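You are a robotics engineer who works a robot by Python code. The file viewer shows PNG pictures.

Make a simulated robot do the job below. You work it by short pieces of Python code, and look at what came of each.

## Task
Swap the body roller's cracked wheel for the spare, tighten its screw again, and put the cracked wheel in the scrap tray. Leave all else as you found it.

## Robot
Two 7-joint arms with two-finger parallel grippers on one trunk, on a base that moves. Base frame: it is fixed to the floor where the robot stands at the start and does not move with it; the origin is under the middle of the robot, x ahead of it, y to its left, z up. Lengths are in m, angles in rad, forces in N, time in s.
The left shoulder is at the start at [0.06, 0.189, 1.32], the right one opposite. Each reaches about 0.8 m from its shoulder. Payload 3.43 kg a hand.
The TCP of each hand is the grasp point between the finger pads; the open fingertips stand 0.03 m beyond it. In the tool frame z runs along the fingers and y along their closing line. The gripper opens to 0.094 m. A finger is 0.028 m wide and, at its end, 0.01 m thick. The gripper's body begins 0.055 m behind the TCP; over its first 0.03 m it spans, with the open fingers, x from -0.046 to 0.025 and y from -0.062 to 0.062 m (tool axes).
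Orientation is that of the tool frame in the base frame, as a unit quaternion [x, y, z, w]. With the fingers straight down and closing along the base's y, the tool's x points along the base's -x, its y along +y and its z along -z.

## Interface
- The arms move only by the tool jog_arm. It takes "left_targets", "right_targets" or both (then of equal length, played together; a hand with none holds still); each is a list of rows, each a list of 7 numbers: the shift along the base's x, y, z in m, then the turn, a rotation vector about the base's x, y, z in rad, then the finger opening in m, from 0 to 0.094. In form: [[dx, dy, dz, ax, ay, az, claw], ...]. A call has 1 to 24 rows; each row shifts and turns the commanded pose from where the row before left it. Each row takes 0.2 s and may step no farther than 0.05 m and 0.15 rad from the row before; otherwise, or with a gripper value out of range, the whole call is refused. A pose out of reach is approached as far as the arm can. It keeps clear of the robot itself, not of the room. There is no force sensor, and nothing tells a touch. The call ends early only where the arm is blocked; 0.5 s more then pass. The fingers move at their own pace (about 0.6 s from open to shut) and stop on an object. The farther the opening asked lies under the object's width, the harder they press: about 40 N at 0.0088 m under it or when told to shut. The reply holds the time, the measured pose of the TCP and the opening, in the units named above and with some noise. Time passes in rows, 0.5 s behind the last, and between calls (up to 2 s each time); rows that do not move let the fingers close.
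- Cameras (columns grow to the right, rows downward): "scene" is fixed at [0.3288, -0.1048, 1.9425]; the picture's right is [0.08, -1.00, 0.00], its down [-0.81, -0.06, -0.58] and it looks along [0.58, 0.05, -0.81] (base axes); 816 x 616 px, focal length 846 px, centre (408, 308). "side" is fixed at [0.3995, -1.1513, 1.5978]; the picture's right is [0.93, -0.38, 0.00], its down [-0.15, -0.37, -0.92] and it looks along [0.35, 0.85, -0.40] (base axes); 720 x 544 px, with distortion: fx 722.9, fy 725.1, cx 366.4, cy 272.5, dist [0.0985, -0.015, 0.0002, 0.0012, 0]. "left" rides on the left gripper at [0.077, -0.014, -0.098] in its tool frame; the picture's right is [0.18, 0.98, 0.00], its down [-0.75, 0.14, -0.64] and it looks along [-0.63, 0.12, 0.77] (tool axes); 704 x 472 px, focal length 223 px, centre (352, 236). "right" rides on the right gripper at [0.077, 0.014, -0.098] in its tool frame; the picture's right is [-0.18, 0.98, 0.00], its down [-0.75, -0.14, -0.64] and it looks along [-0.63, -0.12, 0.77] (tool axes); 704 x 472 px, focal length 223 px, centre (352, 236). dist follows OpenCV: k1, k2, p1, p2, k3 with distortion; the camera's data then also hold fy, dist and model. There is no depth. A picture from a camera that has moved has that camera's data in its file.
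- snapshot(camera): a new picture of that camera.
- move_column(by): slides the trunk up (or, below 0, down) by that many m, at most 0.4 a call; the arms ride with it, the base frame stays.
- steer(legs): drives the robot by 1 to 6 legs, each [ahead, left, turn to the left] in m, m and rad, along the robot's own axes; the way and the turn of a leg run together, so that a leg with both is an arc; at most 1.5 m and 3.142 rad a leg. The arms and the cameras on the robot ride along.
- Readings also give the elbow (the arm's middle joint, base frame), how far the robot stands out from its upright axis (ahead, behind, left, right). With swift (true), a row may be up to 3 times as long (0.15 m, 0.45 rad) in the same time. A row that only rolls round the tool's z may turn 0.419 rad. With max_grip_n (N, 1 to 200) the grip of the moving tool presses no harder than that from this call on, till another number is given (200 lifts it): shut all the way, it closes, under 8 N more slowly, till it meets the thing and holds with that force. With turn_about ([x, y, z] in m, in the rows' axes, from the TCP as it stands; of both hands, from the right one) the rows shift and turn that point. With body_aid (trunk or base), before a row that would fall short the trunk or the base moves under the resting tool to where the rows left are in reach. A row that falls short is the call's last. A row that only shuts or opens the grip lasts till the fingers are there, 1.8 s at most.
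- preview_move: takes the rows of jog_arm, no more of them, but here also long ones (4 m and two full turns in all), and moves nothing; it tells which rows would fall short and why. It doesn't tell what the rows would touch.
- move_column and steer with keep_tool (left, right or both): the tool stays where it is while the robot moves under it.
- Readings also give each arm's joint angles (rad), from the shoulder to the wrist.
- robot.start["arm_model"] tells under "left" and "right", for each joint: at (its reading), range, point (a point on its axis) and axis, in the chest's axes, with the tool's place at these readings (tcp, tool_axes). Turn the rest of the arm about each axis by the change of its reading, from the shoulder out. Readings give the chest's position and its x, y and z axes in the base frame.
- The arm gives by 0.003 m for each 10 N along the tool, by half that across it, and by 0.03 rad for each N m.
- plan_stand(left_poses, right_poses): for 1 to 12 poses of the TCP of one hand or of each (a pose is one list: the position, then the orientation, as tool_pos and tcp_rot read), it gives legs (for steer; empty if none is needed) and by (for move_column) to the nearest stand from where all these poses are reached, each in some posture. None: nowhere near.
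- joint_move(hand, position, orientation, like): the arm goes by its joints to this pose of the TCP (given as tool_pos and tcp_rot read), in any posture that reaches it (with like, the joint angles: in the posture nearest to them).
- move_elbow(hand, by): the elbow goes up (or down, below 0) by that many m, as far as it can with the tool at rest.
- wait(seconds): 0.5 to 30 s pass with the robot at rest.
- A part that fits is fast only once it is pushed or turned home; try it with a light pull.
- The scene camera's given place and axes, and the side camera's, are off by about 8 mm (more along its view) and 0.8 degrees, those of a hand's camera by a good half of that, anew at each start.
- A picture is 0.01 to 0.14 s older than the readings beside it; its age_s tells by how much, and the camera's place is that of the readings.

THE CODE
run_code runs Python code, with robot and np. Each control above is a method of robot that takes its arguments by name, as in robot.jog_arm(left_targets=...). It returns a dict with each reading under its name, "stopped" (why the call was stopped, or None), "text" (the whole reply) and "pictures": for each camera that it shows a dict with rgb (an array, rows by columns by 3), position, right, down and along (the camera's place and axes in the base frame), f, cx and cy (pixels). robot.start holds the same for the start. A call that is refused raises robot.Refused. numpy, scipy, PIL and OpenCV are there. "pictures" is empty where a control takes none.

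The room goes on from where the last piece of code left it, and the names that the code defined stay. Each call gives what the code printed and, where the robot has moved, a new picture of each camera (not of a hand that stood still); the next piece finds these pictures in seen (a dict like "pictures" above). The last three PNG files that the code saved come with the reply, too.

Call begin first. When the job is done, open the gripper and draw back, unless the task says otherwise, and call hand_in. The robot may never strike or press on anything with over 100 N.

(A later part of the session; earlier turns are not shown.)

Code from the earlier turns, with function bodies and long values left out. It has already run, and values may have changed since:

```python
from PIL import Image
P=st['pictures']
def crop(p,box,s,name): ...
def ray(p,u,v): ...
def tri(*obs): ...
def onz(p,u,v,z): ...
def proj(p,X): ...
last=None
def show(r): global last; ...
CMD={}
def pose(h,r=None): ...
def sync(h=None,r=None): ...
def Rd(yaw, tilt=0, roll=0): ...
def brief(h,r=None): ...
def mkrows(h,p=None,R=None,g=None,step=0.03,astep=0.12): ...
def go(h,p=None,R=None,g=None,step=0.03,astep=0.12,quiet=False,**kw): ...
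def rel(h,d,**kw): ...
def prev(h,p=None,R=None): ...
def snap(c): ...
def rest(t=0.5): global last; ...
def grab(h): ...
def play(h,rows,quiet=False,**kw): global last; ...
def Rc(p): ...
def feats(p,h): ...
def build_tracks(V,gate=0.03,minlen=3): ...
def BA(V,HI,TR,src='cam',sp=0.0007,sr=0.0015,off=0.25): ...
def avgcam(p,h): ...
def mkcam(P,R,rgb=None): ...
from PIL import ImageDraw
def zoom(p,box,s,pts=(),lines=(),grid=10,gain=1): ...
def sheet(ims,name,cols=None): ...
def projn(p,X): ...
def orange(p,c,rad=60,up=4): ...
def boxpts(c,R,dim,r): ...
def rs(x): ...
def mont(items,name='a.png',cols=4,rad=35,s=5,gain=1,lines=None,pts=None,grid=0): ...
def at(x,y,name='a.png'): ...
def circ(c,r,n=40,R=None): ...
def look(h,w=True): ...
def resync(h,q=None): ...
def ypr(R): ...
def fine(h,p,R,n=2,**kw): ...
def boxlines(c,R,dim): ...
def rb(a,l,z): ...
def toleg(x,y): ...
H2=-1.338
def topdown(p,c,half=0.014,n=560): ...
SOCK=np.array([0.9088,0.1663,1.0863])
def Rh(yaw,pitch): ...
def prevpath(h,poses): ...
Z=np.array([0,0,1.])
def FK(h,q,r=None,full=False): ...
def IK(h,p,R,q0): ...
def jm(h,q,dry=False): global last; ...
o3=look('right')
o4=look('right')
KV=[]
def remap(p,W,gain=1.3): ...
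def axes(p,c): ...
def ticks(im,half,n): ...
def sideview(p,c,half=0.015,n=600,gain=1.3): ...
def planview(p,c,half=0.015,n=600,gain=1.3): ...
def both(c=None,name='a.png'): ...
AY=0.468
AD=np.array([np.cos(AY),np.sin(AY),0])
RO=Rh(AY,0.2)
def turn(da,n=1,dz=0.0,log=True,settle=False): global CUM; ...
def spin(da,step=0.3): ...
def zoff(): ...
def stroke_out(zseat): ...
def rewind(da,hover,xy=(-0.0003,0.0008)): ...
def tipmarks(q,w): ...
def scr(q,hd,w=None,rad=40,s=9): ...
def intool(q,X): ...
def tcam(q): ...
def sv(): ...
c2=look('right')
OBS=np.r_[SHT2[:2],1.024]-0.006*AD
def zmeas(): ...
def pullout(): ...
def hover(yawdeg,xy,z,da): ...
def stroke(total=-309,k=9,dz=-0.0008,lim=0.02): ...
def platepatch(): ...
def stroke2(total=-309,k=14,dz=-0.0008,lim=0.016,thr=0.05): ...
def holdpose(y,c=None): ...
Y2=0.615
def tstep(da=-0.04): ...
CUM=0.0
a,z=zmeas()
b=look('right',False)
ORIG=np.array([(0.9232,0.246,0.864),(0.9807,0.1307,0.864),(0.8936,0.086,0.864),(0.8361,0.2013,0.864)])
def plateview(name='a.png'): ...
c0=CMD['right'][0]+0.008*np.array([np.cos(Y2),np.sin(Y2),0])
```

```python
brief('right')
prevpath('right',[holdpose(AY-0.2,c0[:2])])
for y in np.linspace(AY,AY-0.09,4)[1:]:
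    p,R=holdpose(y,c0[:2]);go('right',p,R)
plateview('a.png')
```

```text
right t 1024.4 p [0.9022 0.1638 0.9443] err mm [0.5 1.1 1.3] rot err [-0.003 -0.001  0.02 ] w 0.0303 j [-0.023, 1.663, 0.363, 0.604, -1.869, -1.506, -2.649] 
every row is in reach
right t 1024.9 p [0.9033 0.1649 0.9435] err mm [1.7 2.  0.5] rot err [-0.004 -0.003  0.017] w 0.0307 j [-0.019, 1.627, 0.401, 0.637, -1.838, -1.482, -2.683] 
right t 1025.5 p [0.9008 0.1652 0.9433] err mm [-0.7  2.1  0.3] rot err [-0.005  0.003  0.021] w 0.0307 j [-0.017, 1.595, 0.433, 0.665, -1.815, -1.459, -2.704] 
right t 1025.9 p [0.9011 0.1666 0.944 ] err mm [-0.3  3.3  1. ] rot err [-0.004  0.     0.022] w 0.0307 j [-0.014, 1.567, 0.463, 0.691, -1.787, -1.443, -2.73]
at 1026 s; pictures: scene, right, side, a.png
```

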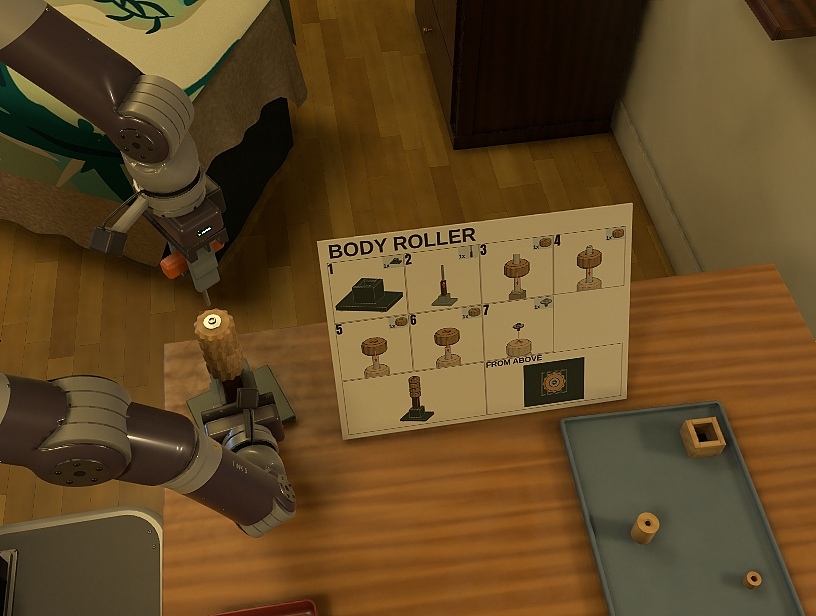

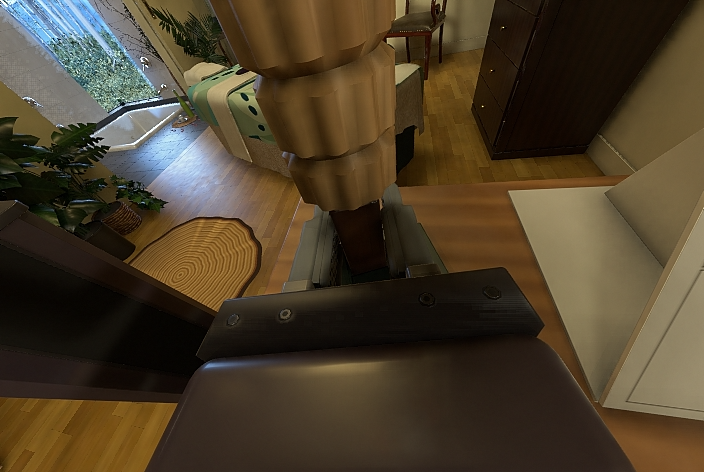

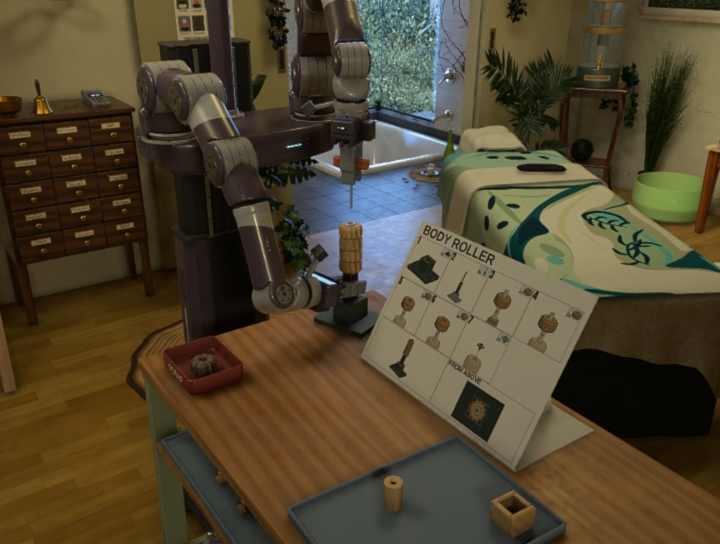

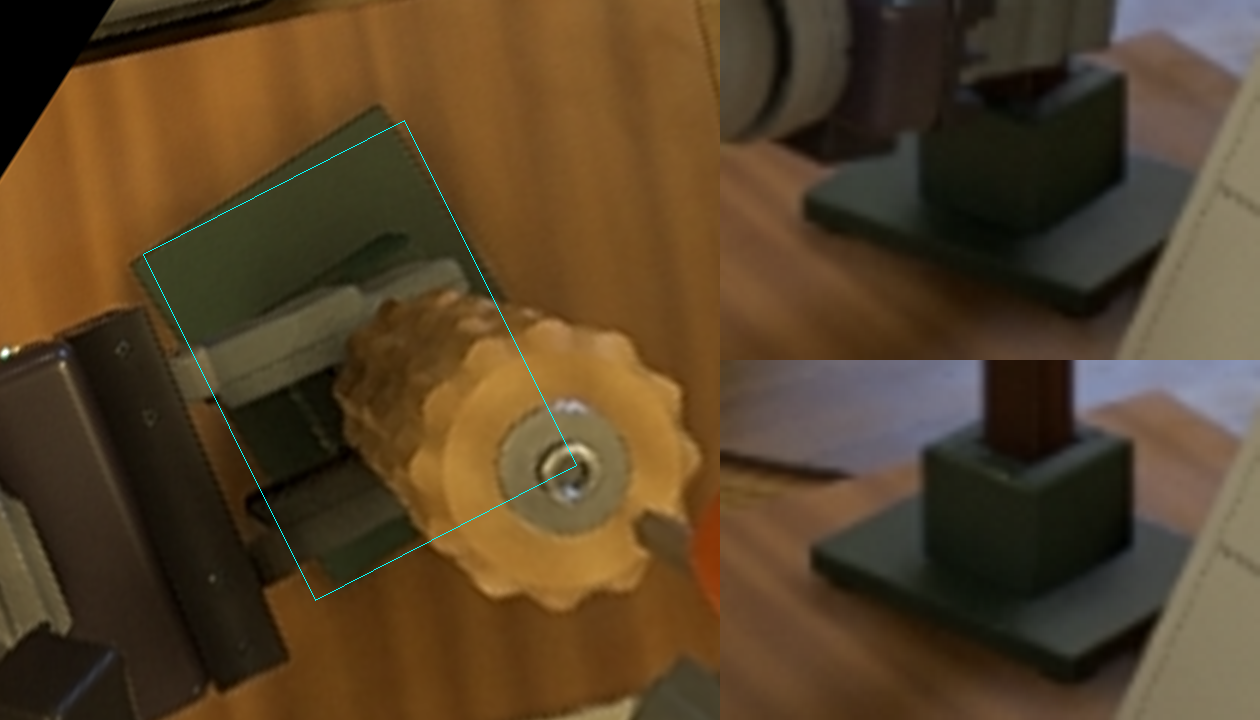

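```python
c1=c0[:2]+np.array([0.0015,-0.003])
prevpath('right',[holdpose(AY-0.18,c1)])
for k,y in enumerate(np.linspace(AY-0.09,AY-0.18,4)[1:]):
    p,R=holdpose(y,c0[:2]+(c1-c0[:2])*(k+1)/3);go('right',p,R)
plateview('a.png')
```

```text
every row is in reach
right t 1026.8 p [0.9009 0.1666 0.9439] err mm [-0.9  4.   0.9] rot err [-0.005  0.001  0.03 ] w 0.0309 j [-0.012, 1.562, 0.473, 0.698, -1.77, -1.436, -2.737] 
right t 1027.3 p [0.9011 0.1667 0.9438] err mm [-1.1  4.9  0.8] rot err [-0.003  0.001  0.028] w 0.0311 j [-0.012, 1.541, 0.497, 0.719, -1.735, -1.421, -2.759] 
right t 1027.8 p [0.9013 0.1654 0.9439] err mm [-1.3  4.4  0.9] rot err [-0.002  0.001  0.025] w 0.031 j [-0.012, 1.522, 0.518, 0.738, -1.705, -1.407, -2.775]
at 1028 s; pictures: scene, right, side, a.png
```

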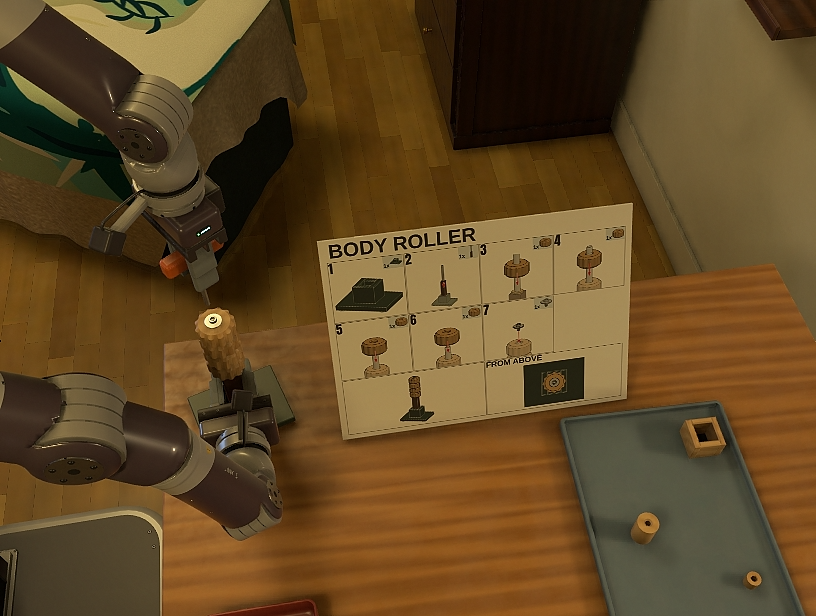

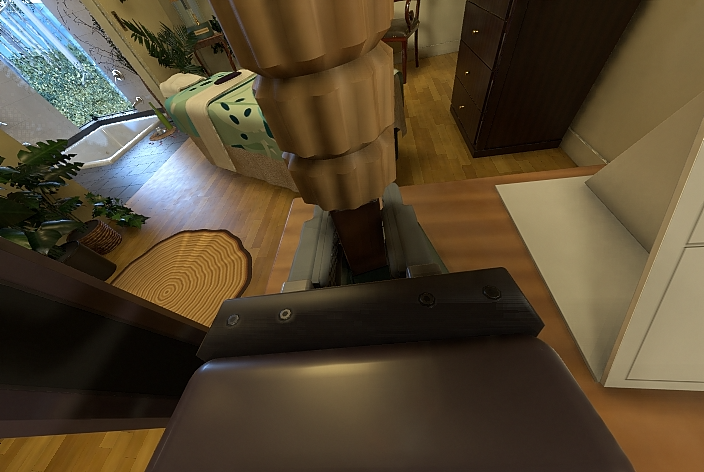

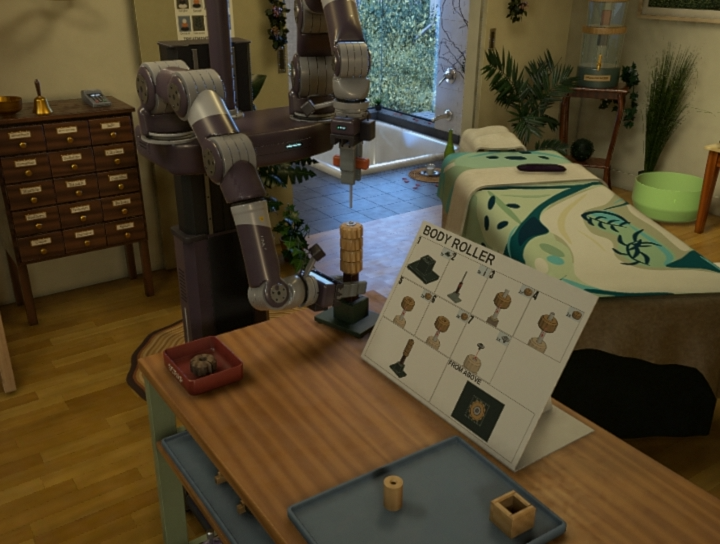

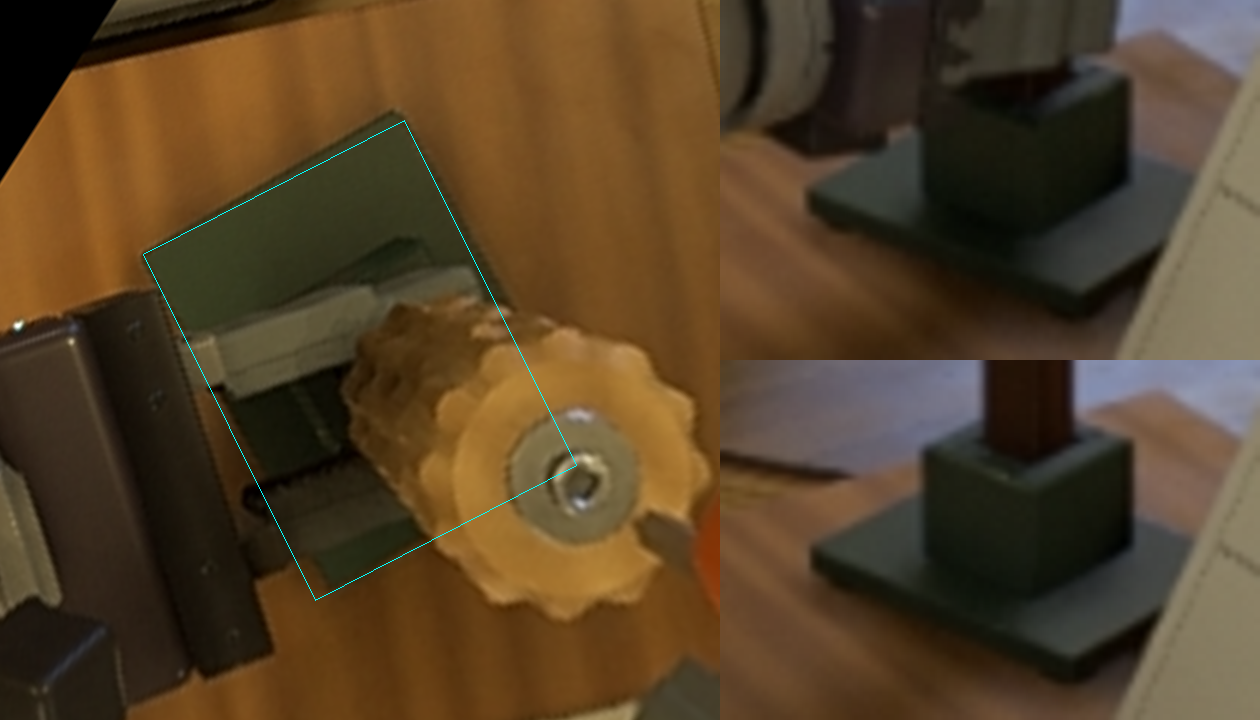

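```python
for y in np.linspace(AY-0.18,AY,6)[1:]:
    p,R=holdpose(y,c0[:2]+np.array([0.0005,0.0]));go('right',p,R,quiet=True)
brief('right')
go('right',g=0.08,quiet=True);rest(0.8)
resync('right')
go('right',np.r_[OBS[:2],0.943]-0.0*AD,RO,step=0.01,quiet=True)
go('right',OBS-0.012*Z,RO,step=0.012)
b=look('right')
sheet([sideview(b,SOCK+0.002*Z),zoom(b,(230,0,480,250),3,grid=0).resize((600,600))],'b.png')
plateview('a.png')
```

```text
right t 1031.5 p [0.902  0.1634 0.944 ] err mm [-0.2  0.7  1. ] rot err [-0.003  0.004 -0.003] w 0.0303 j [-0.019, 1.637, 0.391, 0.621, -1.85, -1.485, -2.663] 
right t 1036.6 p [0.9022 0.1644 1.0136] err mm [-0.9  0.4  1.6] rot err [-0.001 -0.002  0.006] w 0.0802 j [-0.023, 1.307, 0.543, 0.848, -1.847, -1.48, -2.71]
at 1038 s; pictures: scene, right, side, b.png, a.png
```

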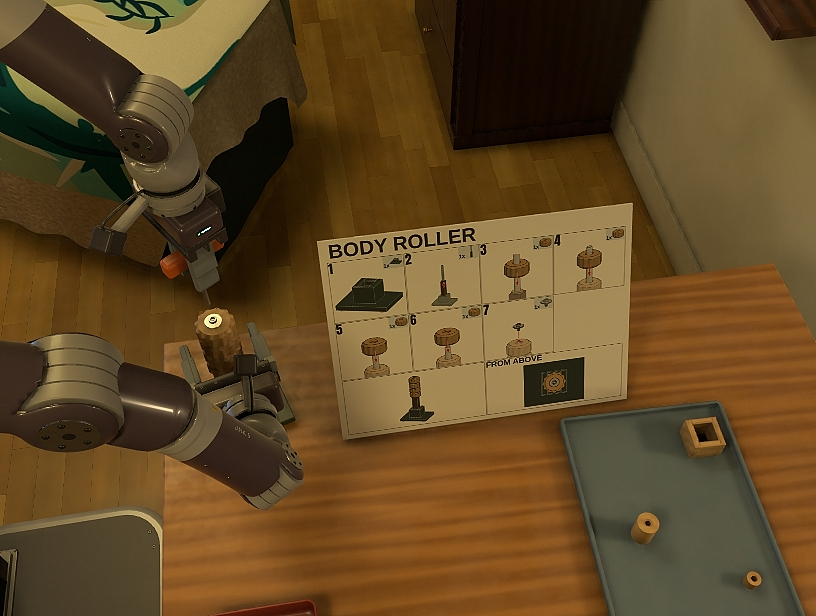

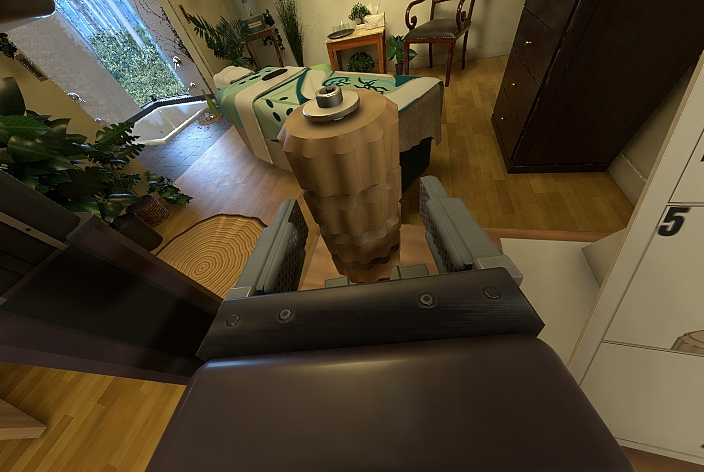

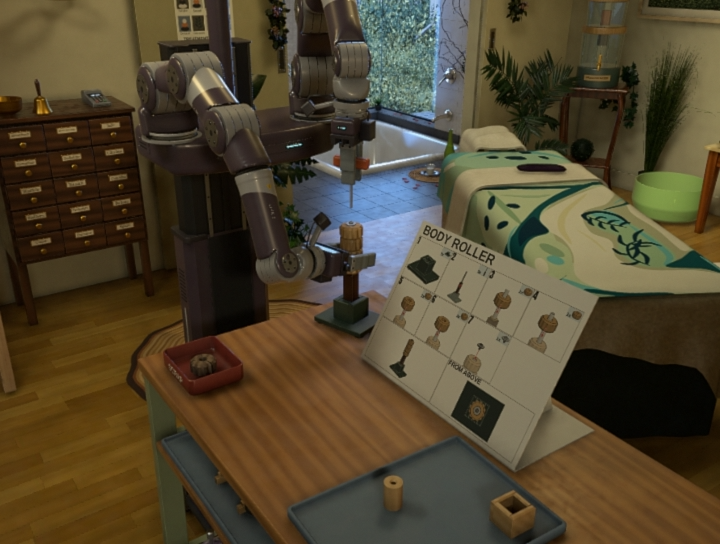

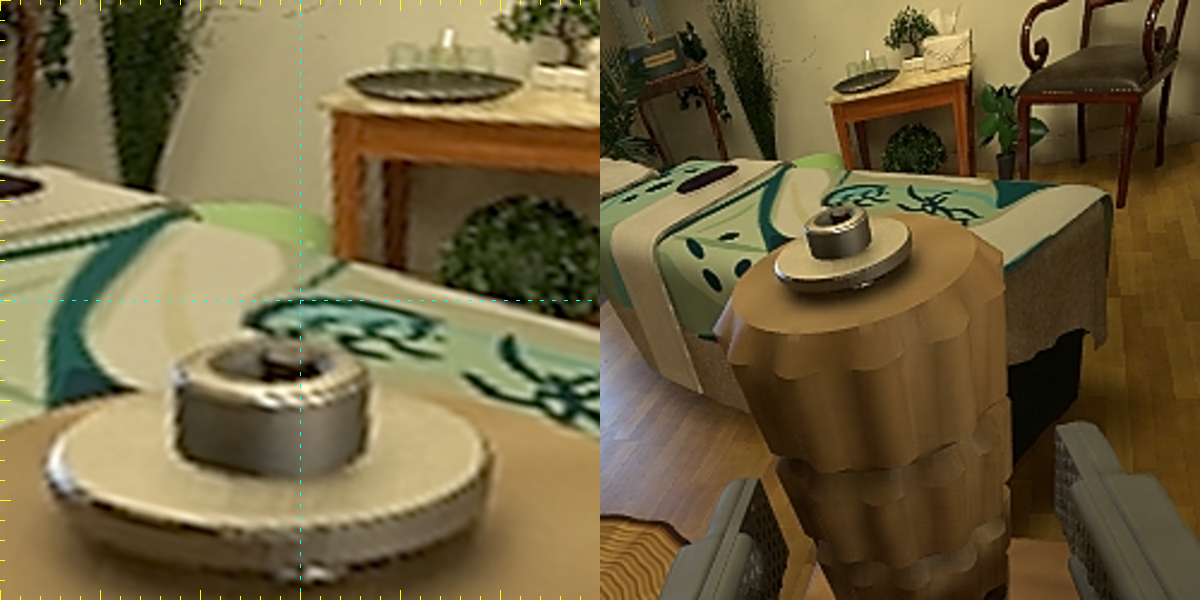

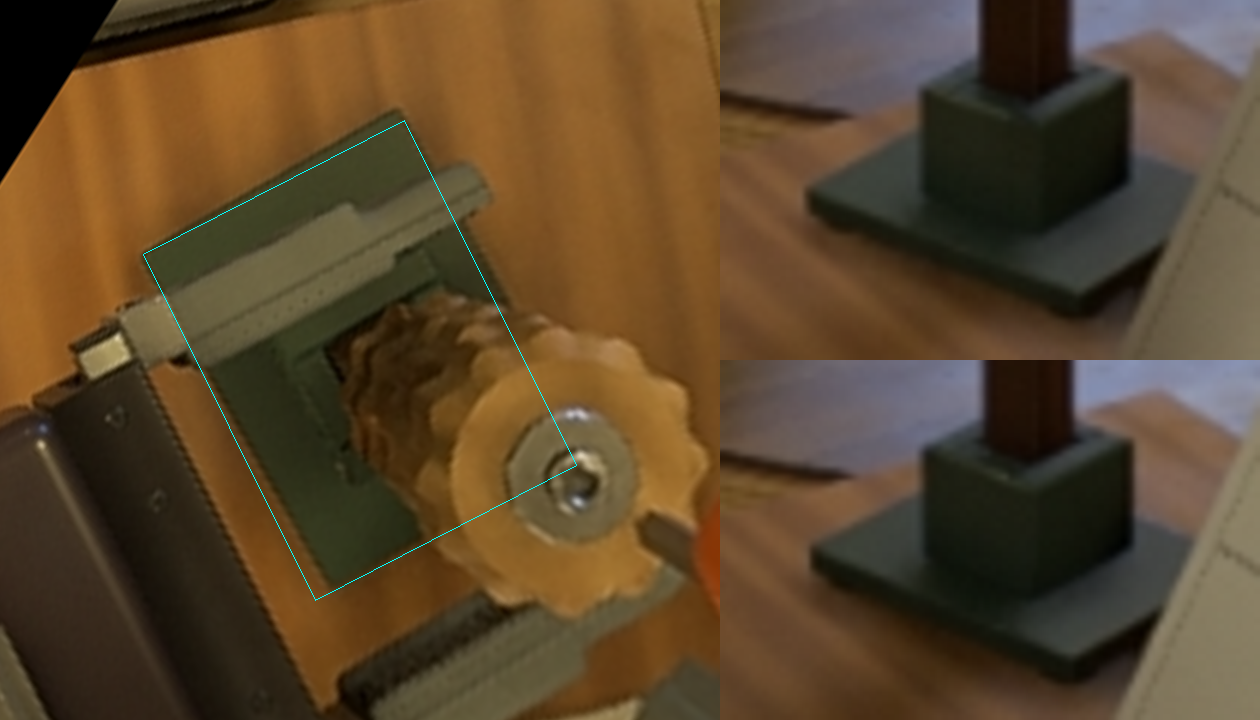

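```python
FINALR=b
def walk(n,v,dep=0):
    if isinstance(v,dict) and 'rgb' in v and 'position' in v:
        d=np.linalg.norm(np.array(v['position'])-SOCK)
        if d<0.2: print(n,v.get('h'),np.round(np.array(v['position'])-SOCK,3),round(d,3))
    elif dep<2 and isinstance(v,dict):
        for k,w in list(v.items())[:50]: walk(f'{n}[{k!r}]',w,dep+1)
    elif dep<2 and isinstance(v,(list,tuple)):
        for k,w in enumerate(v[:50]): walk(f'{n}[{k}]',w,dep+1)
for n,v in list(globals().items()):
    if not n.startswith('_'): walk(n,v)
```

```text
seen['right'] None [-0.073 -0.052  0.02 ] 0.092
q right [-0.076 -0.051  0.039] 0.1
qa right [-0.008  0.084  0.139] 0.163
qb right [-0.009  0.083  0.161] 0.182
l left [ 0.025 -0.077  0.182] 0.199
qf right [-0.183  0.016 -0.047] 0.19
RV[0] right [-0.01   0.09   0.167] 0.19
RV[1] right [-0.065  0.059  0.158] 0.181
RV[2] right [-0.082 -0.004  0.157] 0.178
RV[3] right [0.052 0.07  0.157] 0.179
RV[4] right [0.082 0.014 0.156] 0.177
c2 right [0.009 0.001 0.08 ] 0.08
o2 right [-0.164 -0.1   -0.019] 0.193
o3 right [-0.134 -0.083 -0.035] 0.161
o4 right [-0.077 -0.055  0.035] 0.101
KV[0][1] right [-0.078 -0.055  0.035] 0.101
KV[1][1] right [-0.078 -0.055  0.035] 0.101
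KV[2][1] right [-0.078 -0.055  0.035] 0.101
KV[3][1] right [-0.078 -0.055  0.035] 0.101
KV[4][1] right [-0.078 -0.055  0.035] 0.101
KV[5][1] right [-0.078 -0.055  0.035] 0.102
KV[6][1] right [-0.078 -0.055  0.035] 0.102
b right [-0.077 -0.05   0.027] 0.096
hq right [-0.077 -0.053 -0.042] 0.103
s1 right [-0.076 -0.048  0.018] 0.092
v1 right [-0.01   0.082  0.174] 0.193
v2 right [-0.009  0.082  0.145] 0.167
G0 right [-0.009  0.083  0.133] 0.157
W0 right [-0.009  0.083  0.107] 0.136
u1 right [-0.182  0.017 -0.029] 0.185
u2 right [-0.181  0.016 -0.067] 0.194
u5 right [-0.009  0.083  0.151] 0.172
VSH[0] right [-0.01   0.083  0.143] 0.166
VSH[1] right [-0.083 -0.007  0.144] 0.166
VSH[2] right [0.082 0.009 0.143] 0.165
VSH[3] right [-0.009  0.083  0.143] 0.166
FINALR right [-0.077 -0.05   0.027] 0.096
at 1038 s; pictures: none, as the robot has not moved
```

```python
d=np.array(o4['position'])-np.array(FINALR['position'])
rel('right',d,step=0.005,quiet=True)
b=look('right');print(np.round((b['position']-o4['position'])*1e3,1))
sheet([sideview(x,SOCK-0.003*Z) for x in (o4,b)],'a.png')
sheet([sideview(x,SOCK-0.003*Z) for x in (o3,KV[0][1])],'b.png')
```

```text
[0.1 1.1 0.3]
at 1039 s; pictures: scene, right, side, a.png, b.png
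```

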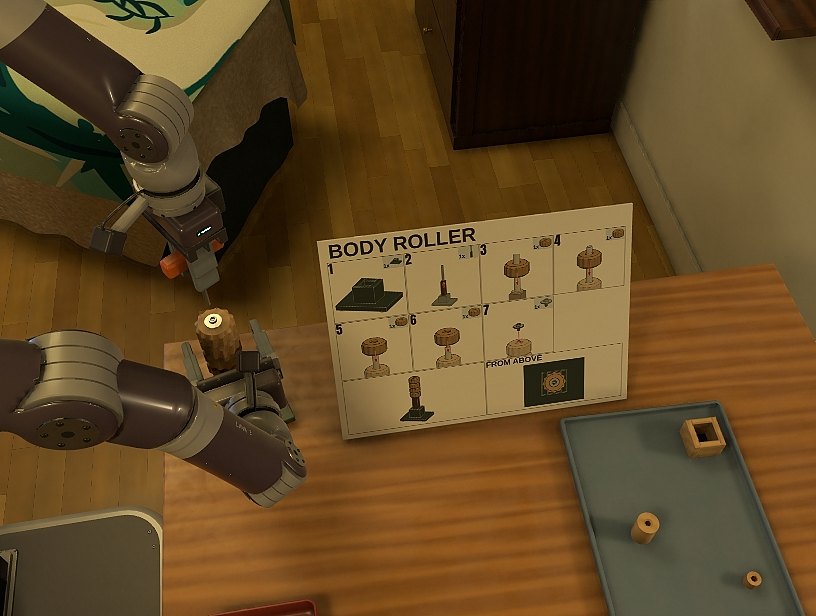

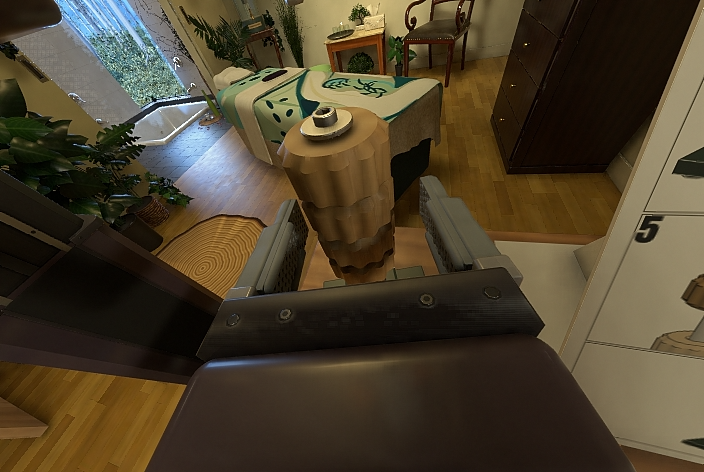

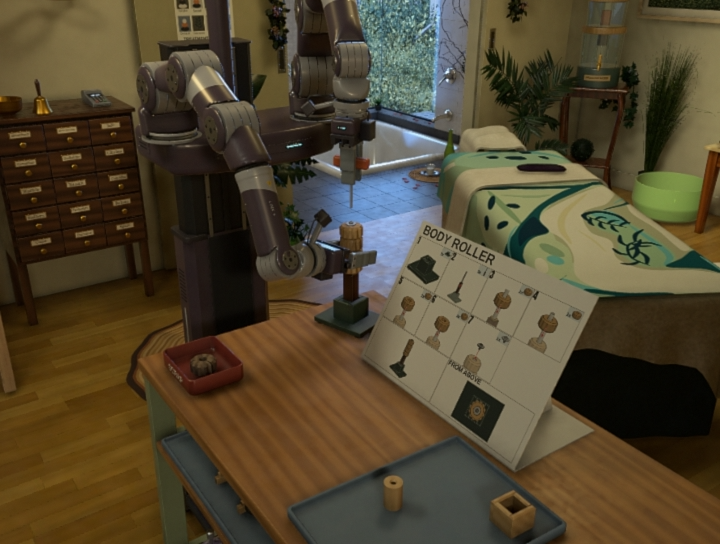

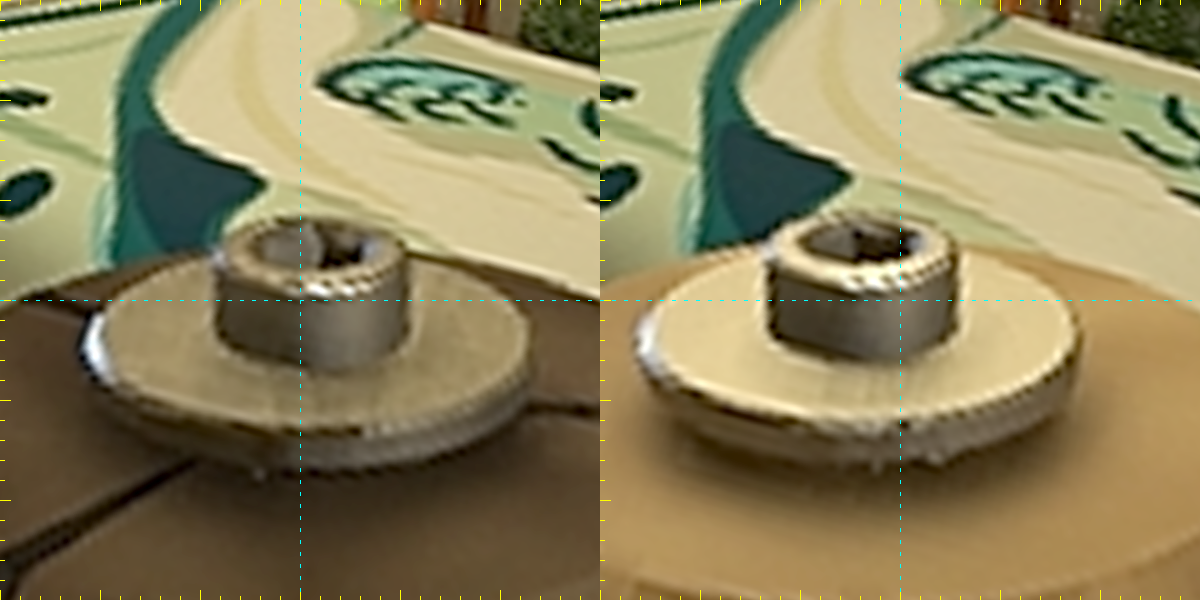

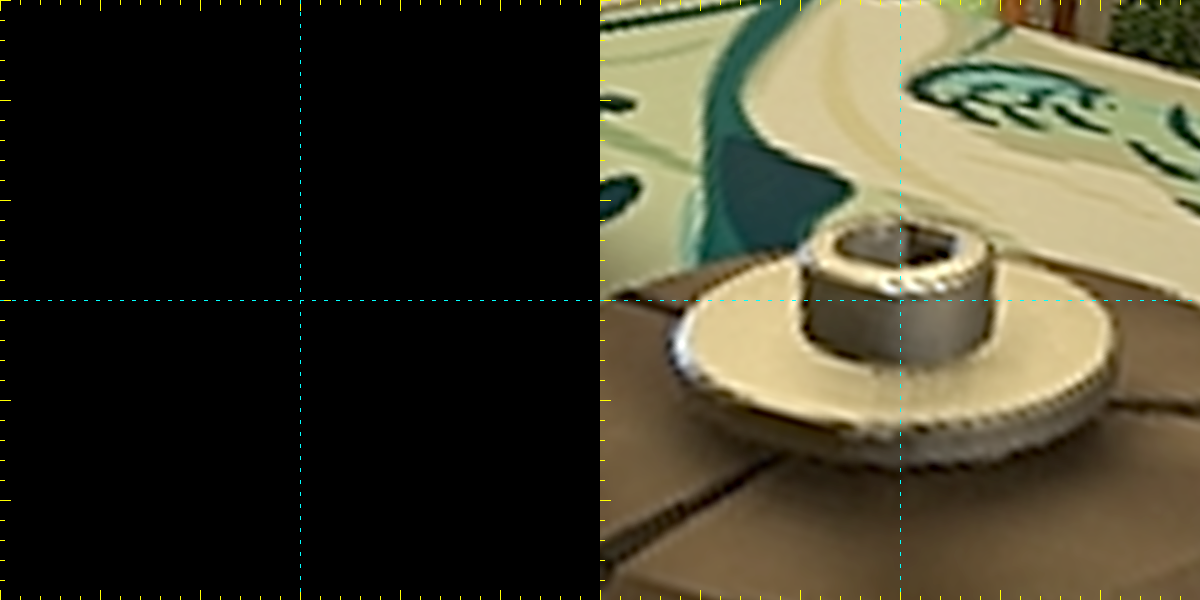

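```python
NEWR=b
sheet([topdown(x,SOCK,half=0.009,n=400) for x in (o4,KV[0][1],KV[1][1],c2,NEWR,FINALR)],'a.png',cols=3)
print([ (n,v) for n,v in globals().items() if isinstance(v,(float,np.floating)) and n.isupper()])
print([k[0] for k in KV])
```

```text
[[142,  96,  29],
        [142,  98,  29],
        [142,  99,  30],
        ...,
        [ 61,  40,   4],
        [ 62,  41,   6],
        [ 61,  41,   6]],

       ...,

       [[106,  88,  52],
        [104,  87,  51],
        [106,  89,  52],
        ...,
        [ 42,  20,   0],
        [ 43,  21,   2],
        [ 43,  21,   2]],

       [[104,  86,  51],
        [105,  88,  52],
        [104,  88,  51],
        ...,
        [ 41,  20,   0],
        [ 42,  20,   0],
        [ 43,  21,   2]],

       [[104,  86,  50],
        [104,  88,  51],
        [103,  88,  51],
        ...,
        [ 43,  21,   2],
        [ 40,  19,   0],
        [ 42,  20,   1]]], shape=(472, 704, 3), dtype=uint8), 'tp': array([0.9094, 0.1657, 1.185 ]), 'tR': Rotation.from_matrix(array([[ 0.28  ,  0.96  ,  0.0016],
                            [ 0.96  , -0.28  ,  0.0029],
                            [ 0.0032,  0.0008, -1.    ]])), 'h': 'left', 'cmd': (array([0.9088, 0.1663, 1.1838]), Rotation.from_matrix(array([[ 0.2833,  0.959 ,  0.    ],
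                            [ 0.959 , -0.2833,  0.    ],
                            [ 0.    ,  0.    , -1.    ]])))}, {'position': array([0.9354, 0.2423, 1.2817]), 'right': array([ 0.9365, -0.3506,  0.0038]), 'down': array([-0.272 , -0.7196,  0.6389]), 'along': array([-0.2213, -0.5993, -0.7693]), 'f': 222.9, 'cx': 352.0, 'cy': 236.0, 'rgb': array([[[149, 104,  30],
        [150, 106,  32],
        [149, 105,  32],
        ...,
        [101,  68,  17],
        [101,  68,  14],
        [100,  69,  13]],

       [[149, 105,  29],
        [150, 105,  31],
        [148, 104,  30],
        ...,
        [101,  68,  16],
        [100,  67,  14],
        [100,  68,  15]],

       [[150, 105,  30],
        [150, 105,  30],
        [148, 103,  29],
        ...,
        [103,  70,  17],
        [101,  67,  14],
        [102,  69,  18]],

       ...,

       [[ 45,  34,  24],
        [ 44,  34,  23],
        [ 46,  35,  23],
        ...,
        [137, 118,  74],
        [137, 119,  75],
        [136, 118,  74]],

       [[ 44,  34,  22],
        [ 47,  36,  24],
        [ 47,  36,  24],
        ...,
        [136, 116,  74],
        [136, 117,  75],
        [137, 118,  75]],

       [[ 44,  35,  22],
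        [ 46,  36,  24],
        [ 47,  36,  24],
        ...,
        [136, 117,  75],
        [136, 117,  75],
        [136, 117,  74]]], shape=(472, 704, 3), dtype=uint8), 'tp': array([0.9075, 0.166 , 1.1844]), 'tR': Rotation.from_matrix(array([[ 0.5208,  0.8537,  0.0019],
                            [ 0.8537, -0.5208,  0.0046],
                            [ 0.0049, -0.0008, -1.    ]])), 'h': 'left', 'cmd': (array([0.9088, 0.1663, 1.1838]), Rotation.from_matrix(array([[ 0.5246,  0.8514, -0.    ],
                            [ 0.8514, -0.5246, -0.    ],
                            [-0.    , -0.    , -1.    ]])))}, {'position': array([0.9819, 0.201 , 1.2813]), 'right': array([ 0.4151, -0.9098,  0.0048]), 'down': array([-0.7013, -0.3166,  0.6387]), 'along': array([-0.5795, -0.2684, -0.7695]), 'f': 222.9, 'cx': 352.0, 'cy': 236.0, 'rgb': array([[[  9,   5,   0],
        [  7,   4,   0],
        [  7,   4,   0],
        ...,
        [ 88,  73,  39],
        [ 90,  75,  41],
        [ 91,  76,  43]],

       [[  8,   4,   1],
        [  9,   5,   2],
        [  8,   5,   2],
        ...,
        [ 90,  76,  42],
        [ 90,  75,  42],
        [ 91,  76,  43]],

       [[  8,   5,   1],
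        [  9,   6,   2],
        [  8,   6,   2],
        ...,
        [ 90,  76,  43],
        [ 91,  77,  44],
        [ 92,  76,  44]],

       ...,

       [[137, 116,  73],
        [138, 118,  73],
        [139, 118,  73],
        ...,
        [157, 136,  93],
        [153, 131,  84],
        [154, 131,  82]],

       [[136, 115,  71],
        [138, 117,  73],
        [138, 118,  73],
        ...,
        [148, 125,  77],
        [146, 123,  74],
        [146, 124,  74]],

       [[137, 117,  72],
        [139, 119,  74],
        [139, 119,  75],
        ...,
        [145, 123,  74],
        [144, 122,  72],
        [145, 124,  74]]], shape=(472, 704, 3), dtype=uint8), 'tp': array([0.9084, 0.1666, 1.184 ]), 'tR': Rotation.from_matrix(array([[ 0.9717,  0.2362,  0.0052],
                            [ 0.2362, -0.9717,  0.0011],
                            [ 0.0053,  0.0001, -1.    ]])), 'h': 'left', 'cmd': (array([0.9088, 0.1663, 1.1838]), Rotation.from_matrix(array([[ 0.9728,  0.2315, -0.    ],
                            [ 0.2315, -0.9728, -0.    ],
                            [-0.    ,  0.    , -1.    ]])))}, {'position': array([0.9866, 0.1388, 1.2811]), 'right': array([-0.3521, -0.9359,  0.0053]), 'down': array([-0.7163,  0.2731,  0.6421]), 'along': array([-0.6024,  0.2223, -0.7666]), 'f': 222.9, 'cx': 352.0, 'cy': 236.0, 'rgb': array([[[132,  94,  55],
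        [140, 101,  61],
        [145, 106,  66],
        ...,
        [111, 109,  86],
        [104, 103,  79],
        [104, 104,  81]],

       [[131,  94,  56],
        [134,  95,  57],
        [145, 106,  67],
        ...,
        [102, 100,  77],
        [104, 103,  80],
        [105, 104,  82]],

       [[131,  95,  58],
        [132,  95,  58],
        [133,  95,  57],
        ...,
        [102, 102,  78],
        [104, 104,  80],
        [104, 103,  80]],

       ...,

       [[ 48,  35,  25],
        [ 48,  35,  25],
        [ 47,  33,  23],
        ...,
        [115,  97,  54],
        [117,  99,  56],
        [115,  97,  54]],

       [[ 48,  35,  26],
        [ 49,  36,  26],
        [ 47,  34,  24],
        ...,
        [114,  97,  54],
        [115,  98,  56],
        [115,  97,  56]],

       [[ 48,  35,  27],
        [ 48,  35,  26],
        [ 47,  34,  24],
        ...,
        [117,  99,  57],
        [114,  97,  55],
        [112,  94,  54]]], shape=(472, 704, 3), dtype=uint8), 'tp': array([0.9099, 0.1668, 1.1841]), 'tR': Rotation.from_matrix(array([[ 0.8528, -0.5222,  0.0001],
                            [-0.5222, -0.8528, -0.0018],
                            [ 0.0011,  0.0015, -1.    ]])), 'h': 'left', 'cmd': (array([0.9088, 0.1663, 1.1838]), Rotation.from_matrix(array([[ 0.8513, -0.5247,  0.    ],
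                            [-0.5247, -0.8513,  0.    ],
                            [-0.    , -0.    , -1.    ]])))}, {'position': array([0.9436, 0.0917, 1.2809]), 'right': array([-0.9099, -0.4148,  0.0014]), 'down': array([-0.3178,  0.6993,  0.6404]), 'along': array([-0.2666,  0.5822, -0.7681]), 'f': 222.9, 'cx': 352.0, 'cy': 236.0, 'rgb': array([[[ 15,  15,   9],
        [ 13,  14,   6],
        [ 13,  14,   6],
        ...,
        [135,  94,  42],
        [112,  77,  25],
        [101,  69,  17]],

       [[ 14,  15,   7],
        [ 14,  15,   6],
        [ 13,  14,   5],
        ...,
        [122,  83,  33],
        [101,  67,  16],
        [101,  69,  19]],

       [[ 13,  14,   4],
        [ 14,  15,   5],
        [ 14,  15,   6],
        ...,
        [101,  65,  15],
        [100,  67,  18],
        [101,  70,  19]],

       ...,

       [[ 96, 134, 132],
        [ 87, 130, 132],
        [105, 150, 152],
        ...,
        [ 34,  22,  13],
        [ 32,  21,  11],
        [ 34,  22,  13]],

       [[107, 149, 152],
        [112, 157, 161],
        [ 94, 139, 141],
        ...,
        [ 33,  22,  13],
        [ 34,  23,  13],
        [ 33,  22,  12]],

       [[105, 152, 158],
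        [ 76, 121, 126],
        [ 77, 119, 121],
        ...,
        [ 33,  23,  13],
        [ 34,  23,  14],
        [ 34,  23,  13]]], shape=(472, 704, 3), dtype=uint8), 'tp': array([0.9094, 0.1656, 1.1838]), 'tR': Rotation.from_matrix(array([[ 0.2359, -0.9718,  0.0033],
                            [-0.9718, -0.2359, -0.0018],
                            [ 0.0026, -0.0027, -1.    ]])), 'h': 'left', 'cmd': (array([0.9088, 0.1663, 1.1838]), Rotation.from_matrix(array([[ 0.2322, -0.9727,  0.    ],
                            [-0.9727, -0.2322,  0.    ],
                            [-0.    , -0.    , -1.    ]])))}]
at 1039 s; pictures: a.png
```

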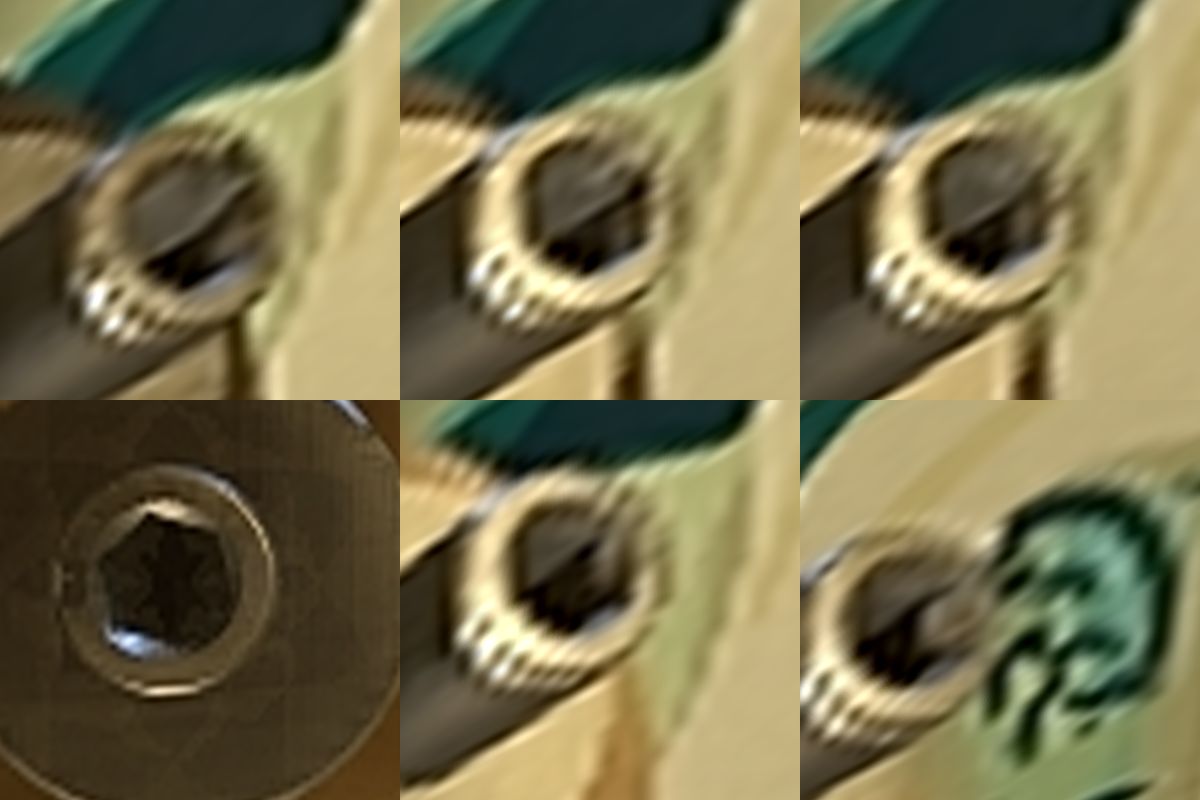

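```python
resync('right')
rel('right',-0.10*AD,step=0.02,quiet=True)
go('right',[0.7203,0.0732,1.1296],RO,step=0.03)
resync('left')
rel('left',[0,0,0.04],step=0.02)
```

```text
right t 1042.3 p [0.7202 0.0721 1.1289] err mm [-0.1 -1.1 -0.7] rot err [ 0.002 -0.003 -0.   ] w 0.0802 j [0.365, 1.22, 0.368, 0.763, -2.147, -1.824, -2.491] 
left t 1044.0 p [0.9095 0.1688 1.2409] err mm [ 1.3  0.5 -0.1] rot err [-0.001  0.001  0.001] w 0.0214 j [-0.393, 0.351, 0.375, 1.452, 0.003, 0.962, 0.967] 
at 1044 s; pictures: scene, right, left, side
```

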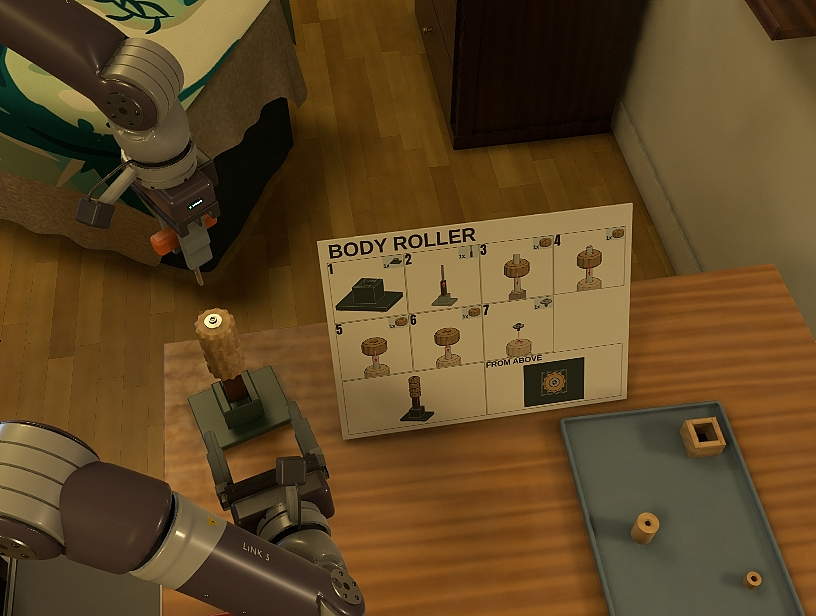

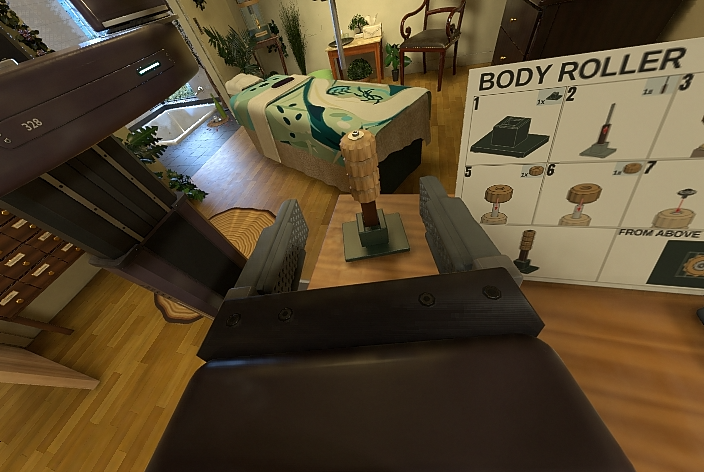

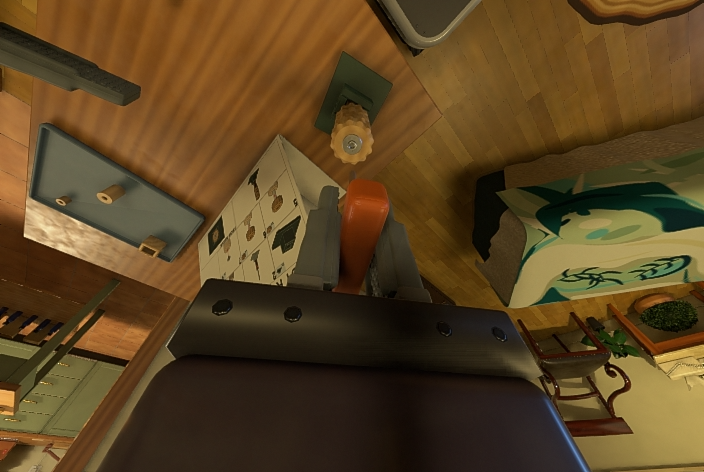

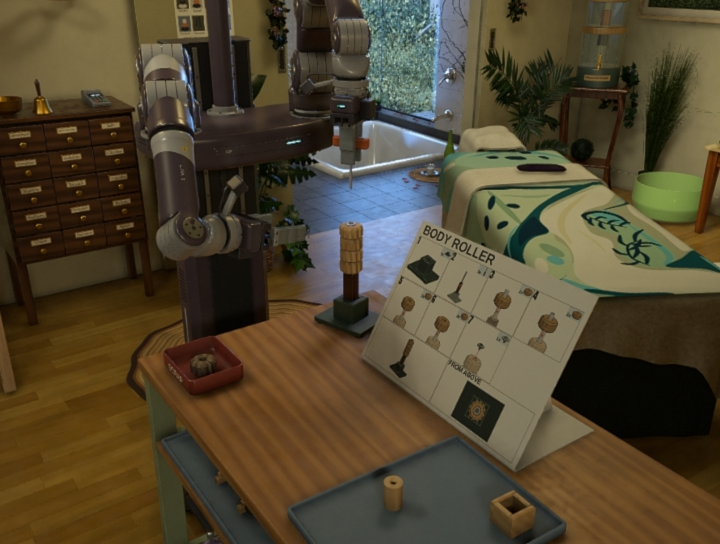

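```python
go('left',rb(0.40,0.19,1.24),Rd(H2),step=0.03)
jm('right',[0.35,0.8,0.4,1.35,-0.5,-0.6,-2.2],dry=True)
jm('right',[0.35,0.8,0.4,1.35,-0.5,-0.6,-2.2])
jm('right',[0.35,0.7,0.35,1.45,0,0.6,-0.9])
go('right',rb(0.38,-0.19,1.22),Rd(H2),step=0.03)
print({k:v for k,v in last.items() if k not in('pictures','text')})
```

```text
left t 1045.8 p [1.0565 0.262  1.2418] err mm [ 1.5 -0.6  1.8] rot err [ 0.    -0.003  0.008] w 0.0214 j [0.002, 0.044, 0.482, 1.799, -0.002, 0.813, 0.003] 
min dist to roller axis 0.209 min z 1.13 end [ 0.5919 -0.1309  1.1748]
min dist to roller axis 0.209 min z 1.13 end [ 0.5919 -0.1309  1.1748]
right t 1048.0 p [ 0.5914 -0.1312  1.1743] err mm [0. 0. 0.] rot err [0. 0. 0.] w 0.0802 j [0.354, 0.754, 0.515, 1.269, -0.518, -0.59, -2.182] 
min dist to roller axis 0.37 min z 1.099 end [0.557  0.0515 1.1018]
right t 1049.8 p [0.5574 0.0524 1.1012] err mm [0. 0. 0.] rot err [0. 0. 0.] w 0.0802 j [0.354, 0.681, 0.38, 1.438, 0.009, 0.595, -0.911] 
right t 1051.9 p [0.6831 0.1939 1.2213] err mm [ 2.5 -0.5  1.3] rot err [ 0.001  0.002 -0.005] w 0.0802 j [0.007, 0.075, 0.398, 1.957, -0.002, 0.714, 0.002] 
{'stopped': None, 'time_s': 1051.9, 'left_tool_pos': [1.0571, 0.2619, 1.2419], 'left_tcp_rot': [0.617, 0.787, 0.0, 0.0], 'left_gripper_width': 0.0214, 'left_joint angles': [0.0, 0.019, 0.525, 1.761, -0.002, 0.836, 0.005], 'left_elbow': [1.0056, 0.4815, 1.6057], 'right_tool_pos': [0.6831, 0.1939, 1.2213], 'right_tcp_rot': [0.622, 0.783, 0.0, -0.001], 'right_gripper_width': 0.0802, 'right_joint angles': [0.007, 0.075, 0.398, 1.957, -0.002, 0.714, 0.002], 'right_elbow': [0.6365, 0.3948, 1.6089], "right joints allow a turn about the tool's z of": [2.967, -2.967], 'trunk travel left (down, up)': [-0.898, 0.092], 'robot x, y, heading': [0.7778, 0.608, -1.338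], 'stands out': [0.446, 0.263, 0.267, 0.26], 'chest position': [0.7792, 0.607, 1.3251], 'chest axes': [[0.2343, -0.9722, -0.0007], [0.9722, 0.2343, -0.0003], [0.0005, -0.0006, 1.0]]}
at 1052 s; pictures: scene, right, left, side
```

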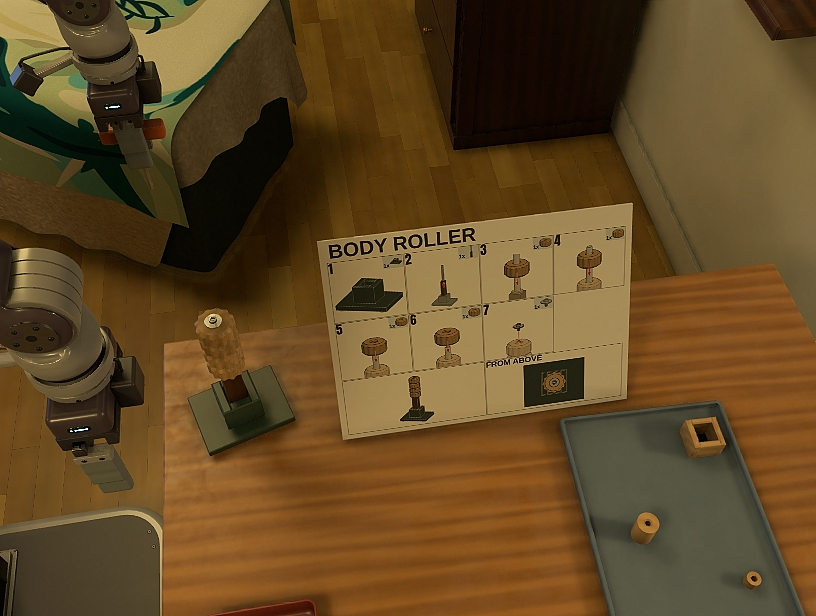

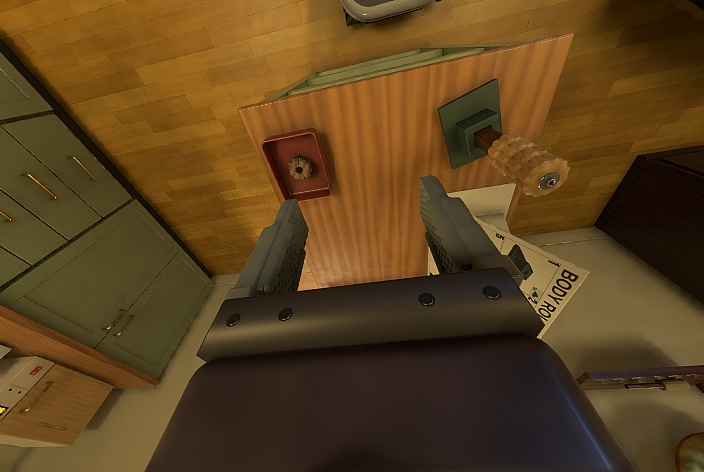

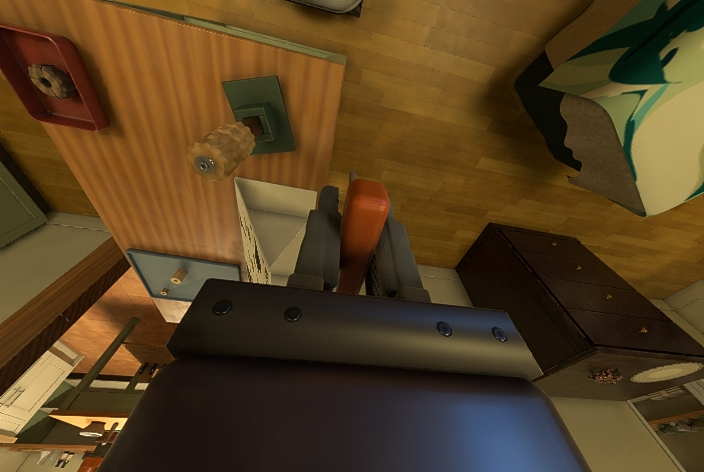

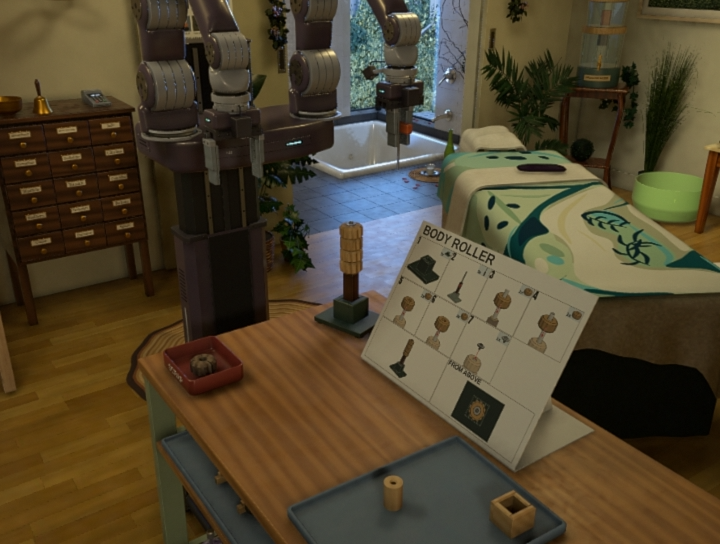

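```python
def drive(legs):
    global last
    last=robot.steer(legs=[list(map(float,l)) for l in legs]);sync()
    print(last['stopped'],last['robot x, y, heading'])
    if last['stopped']: print(last['text']);raise RuntimeError('stopped')
a,l=toleg(0.755,0.71);print(a,l);drive([[a,l,0]])
a,l=toleg(-0.12,0.54);print(a,l);drive([[a,l,0]])
```

```text
-0.1045085035728754 0.001346358406326553
None [0.7569, 0.7094, -1.336]
-0.03925435808608819 -0.8922494412277596
None [-0.1364, 0.5403, -1.343]
at 1059 s; pictures: scene, right, left, side
```

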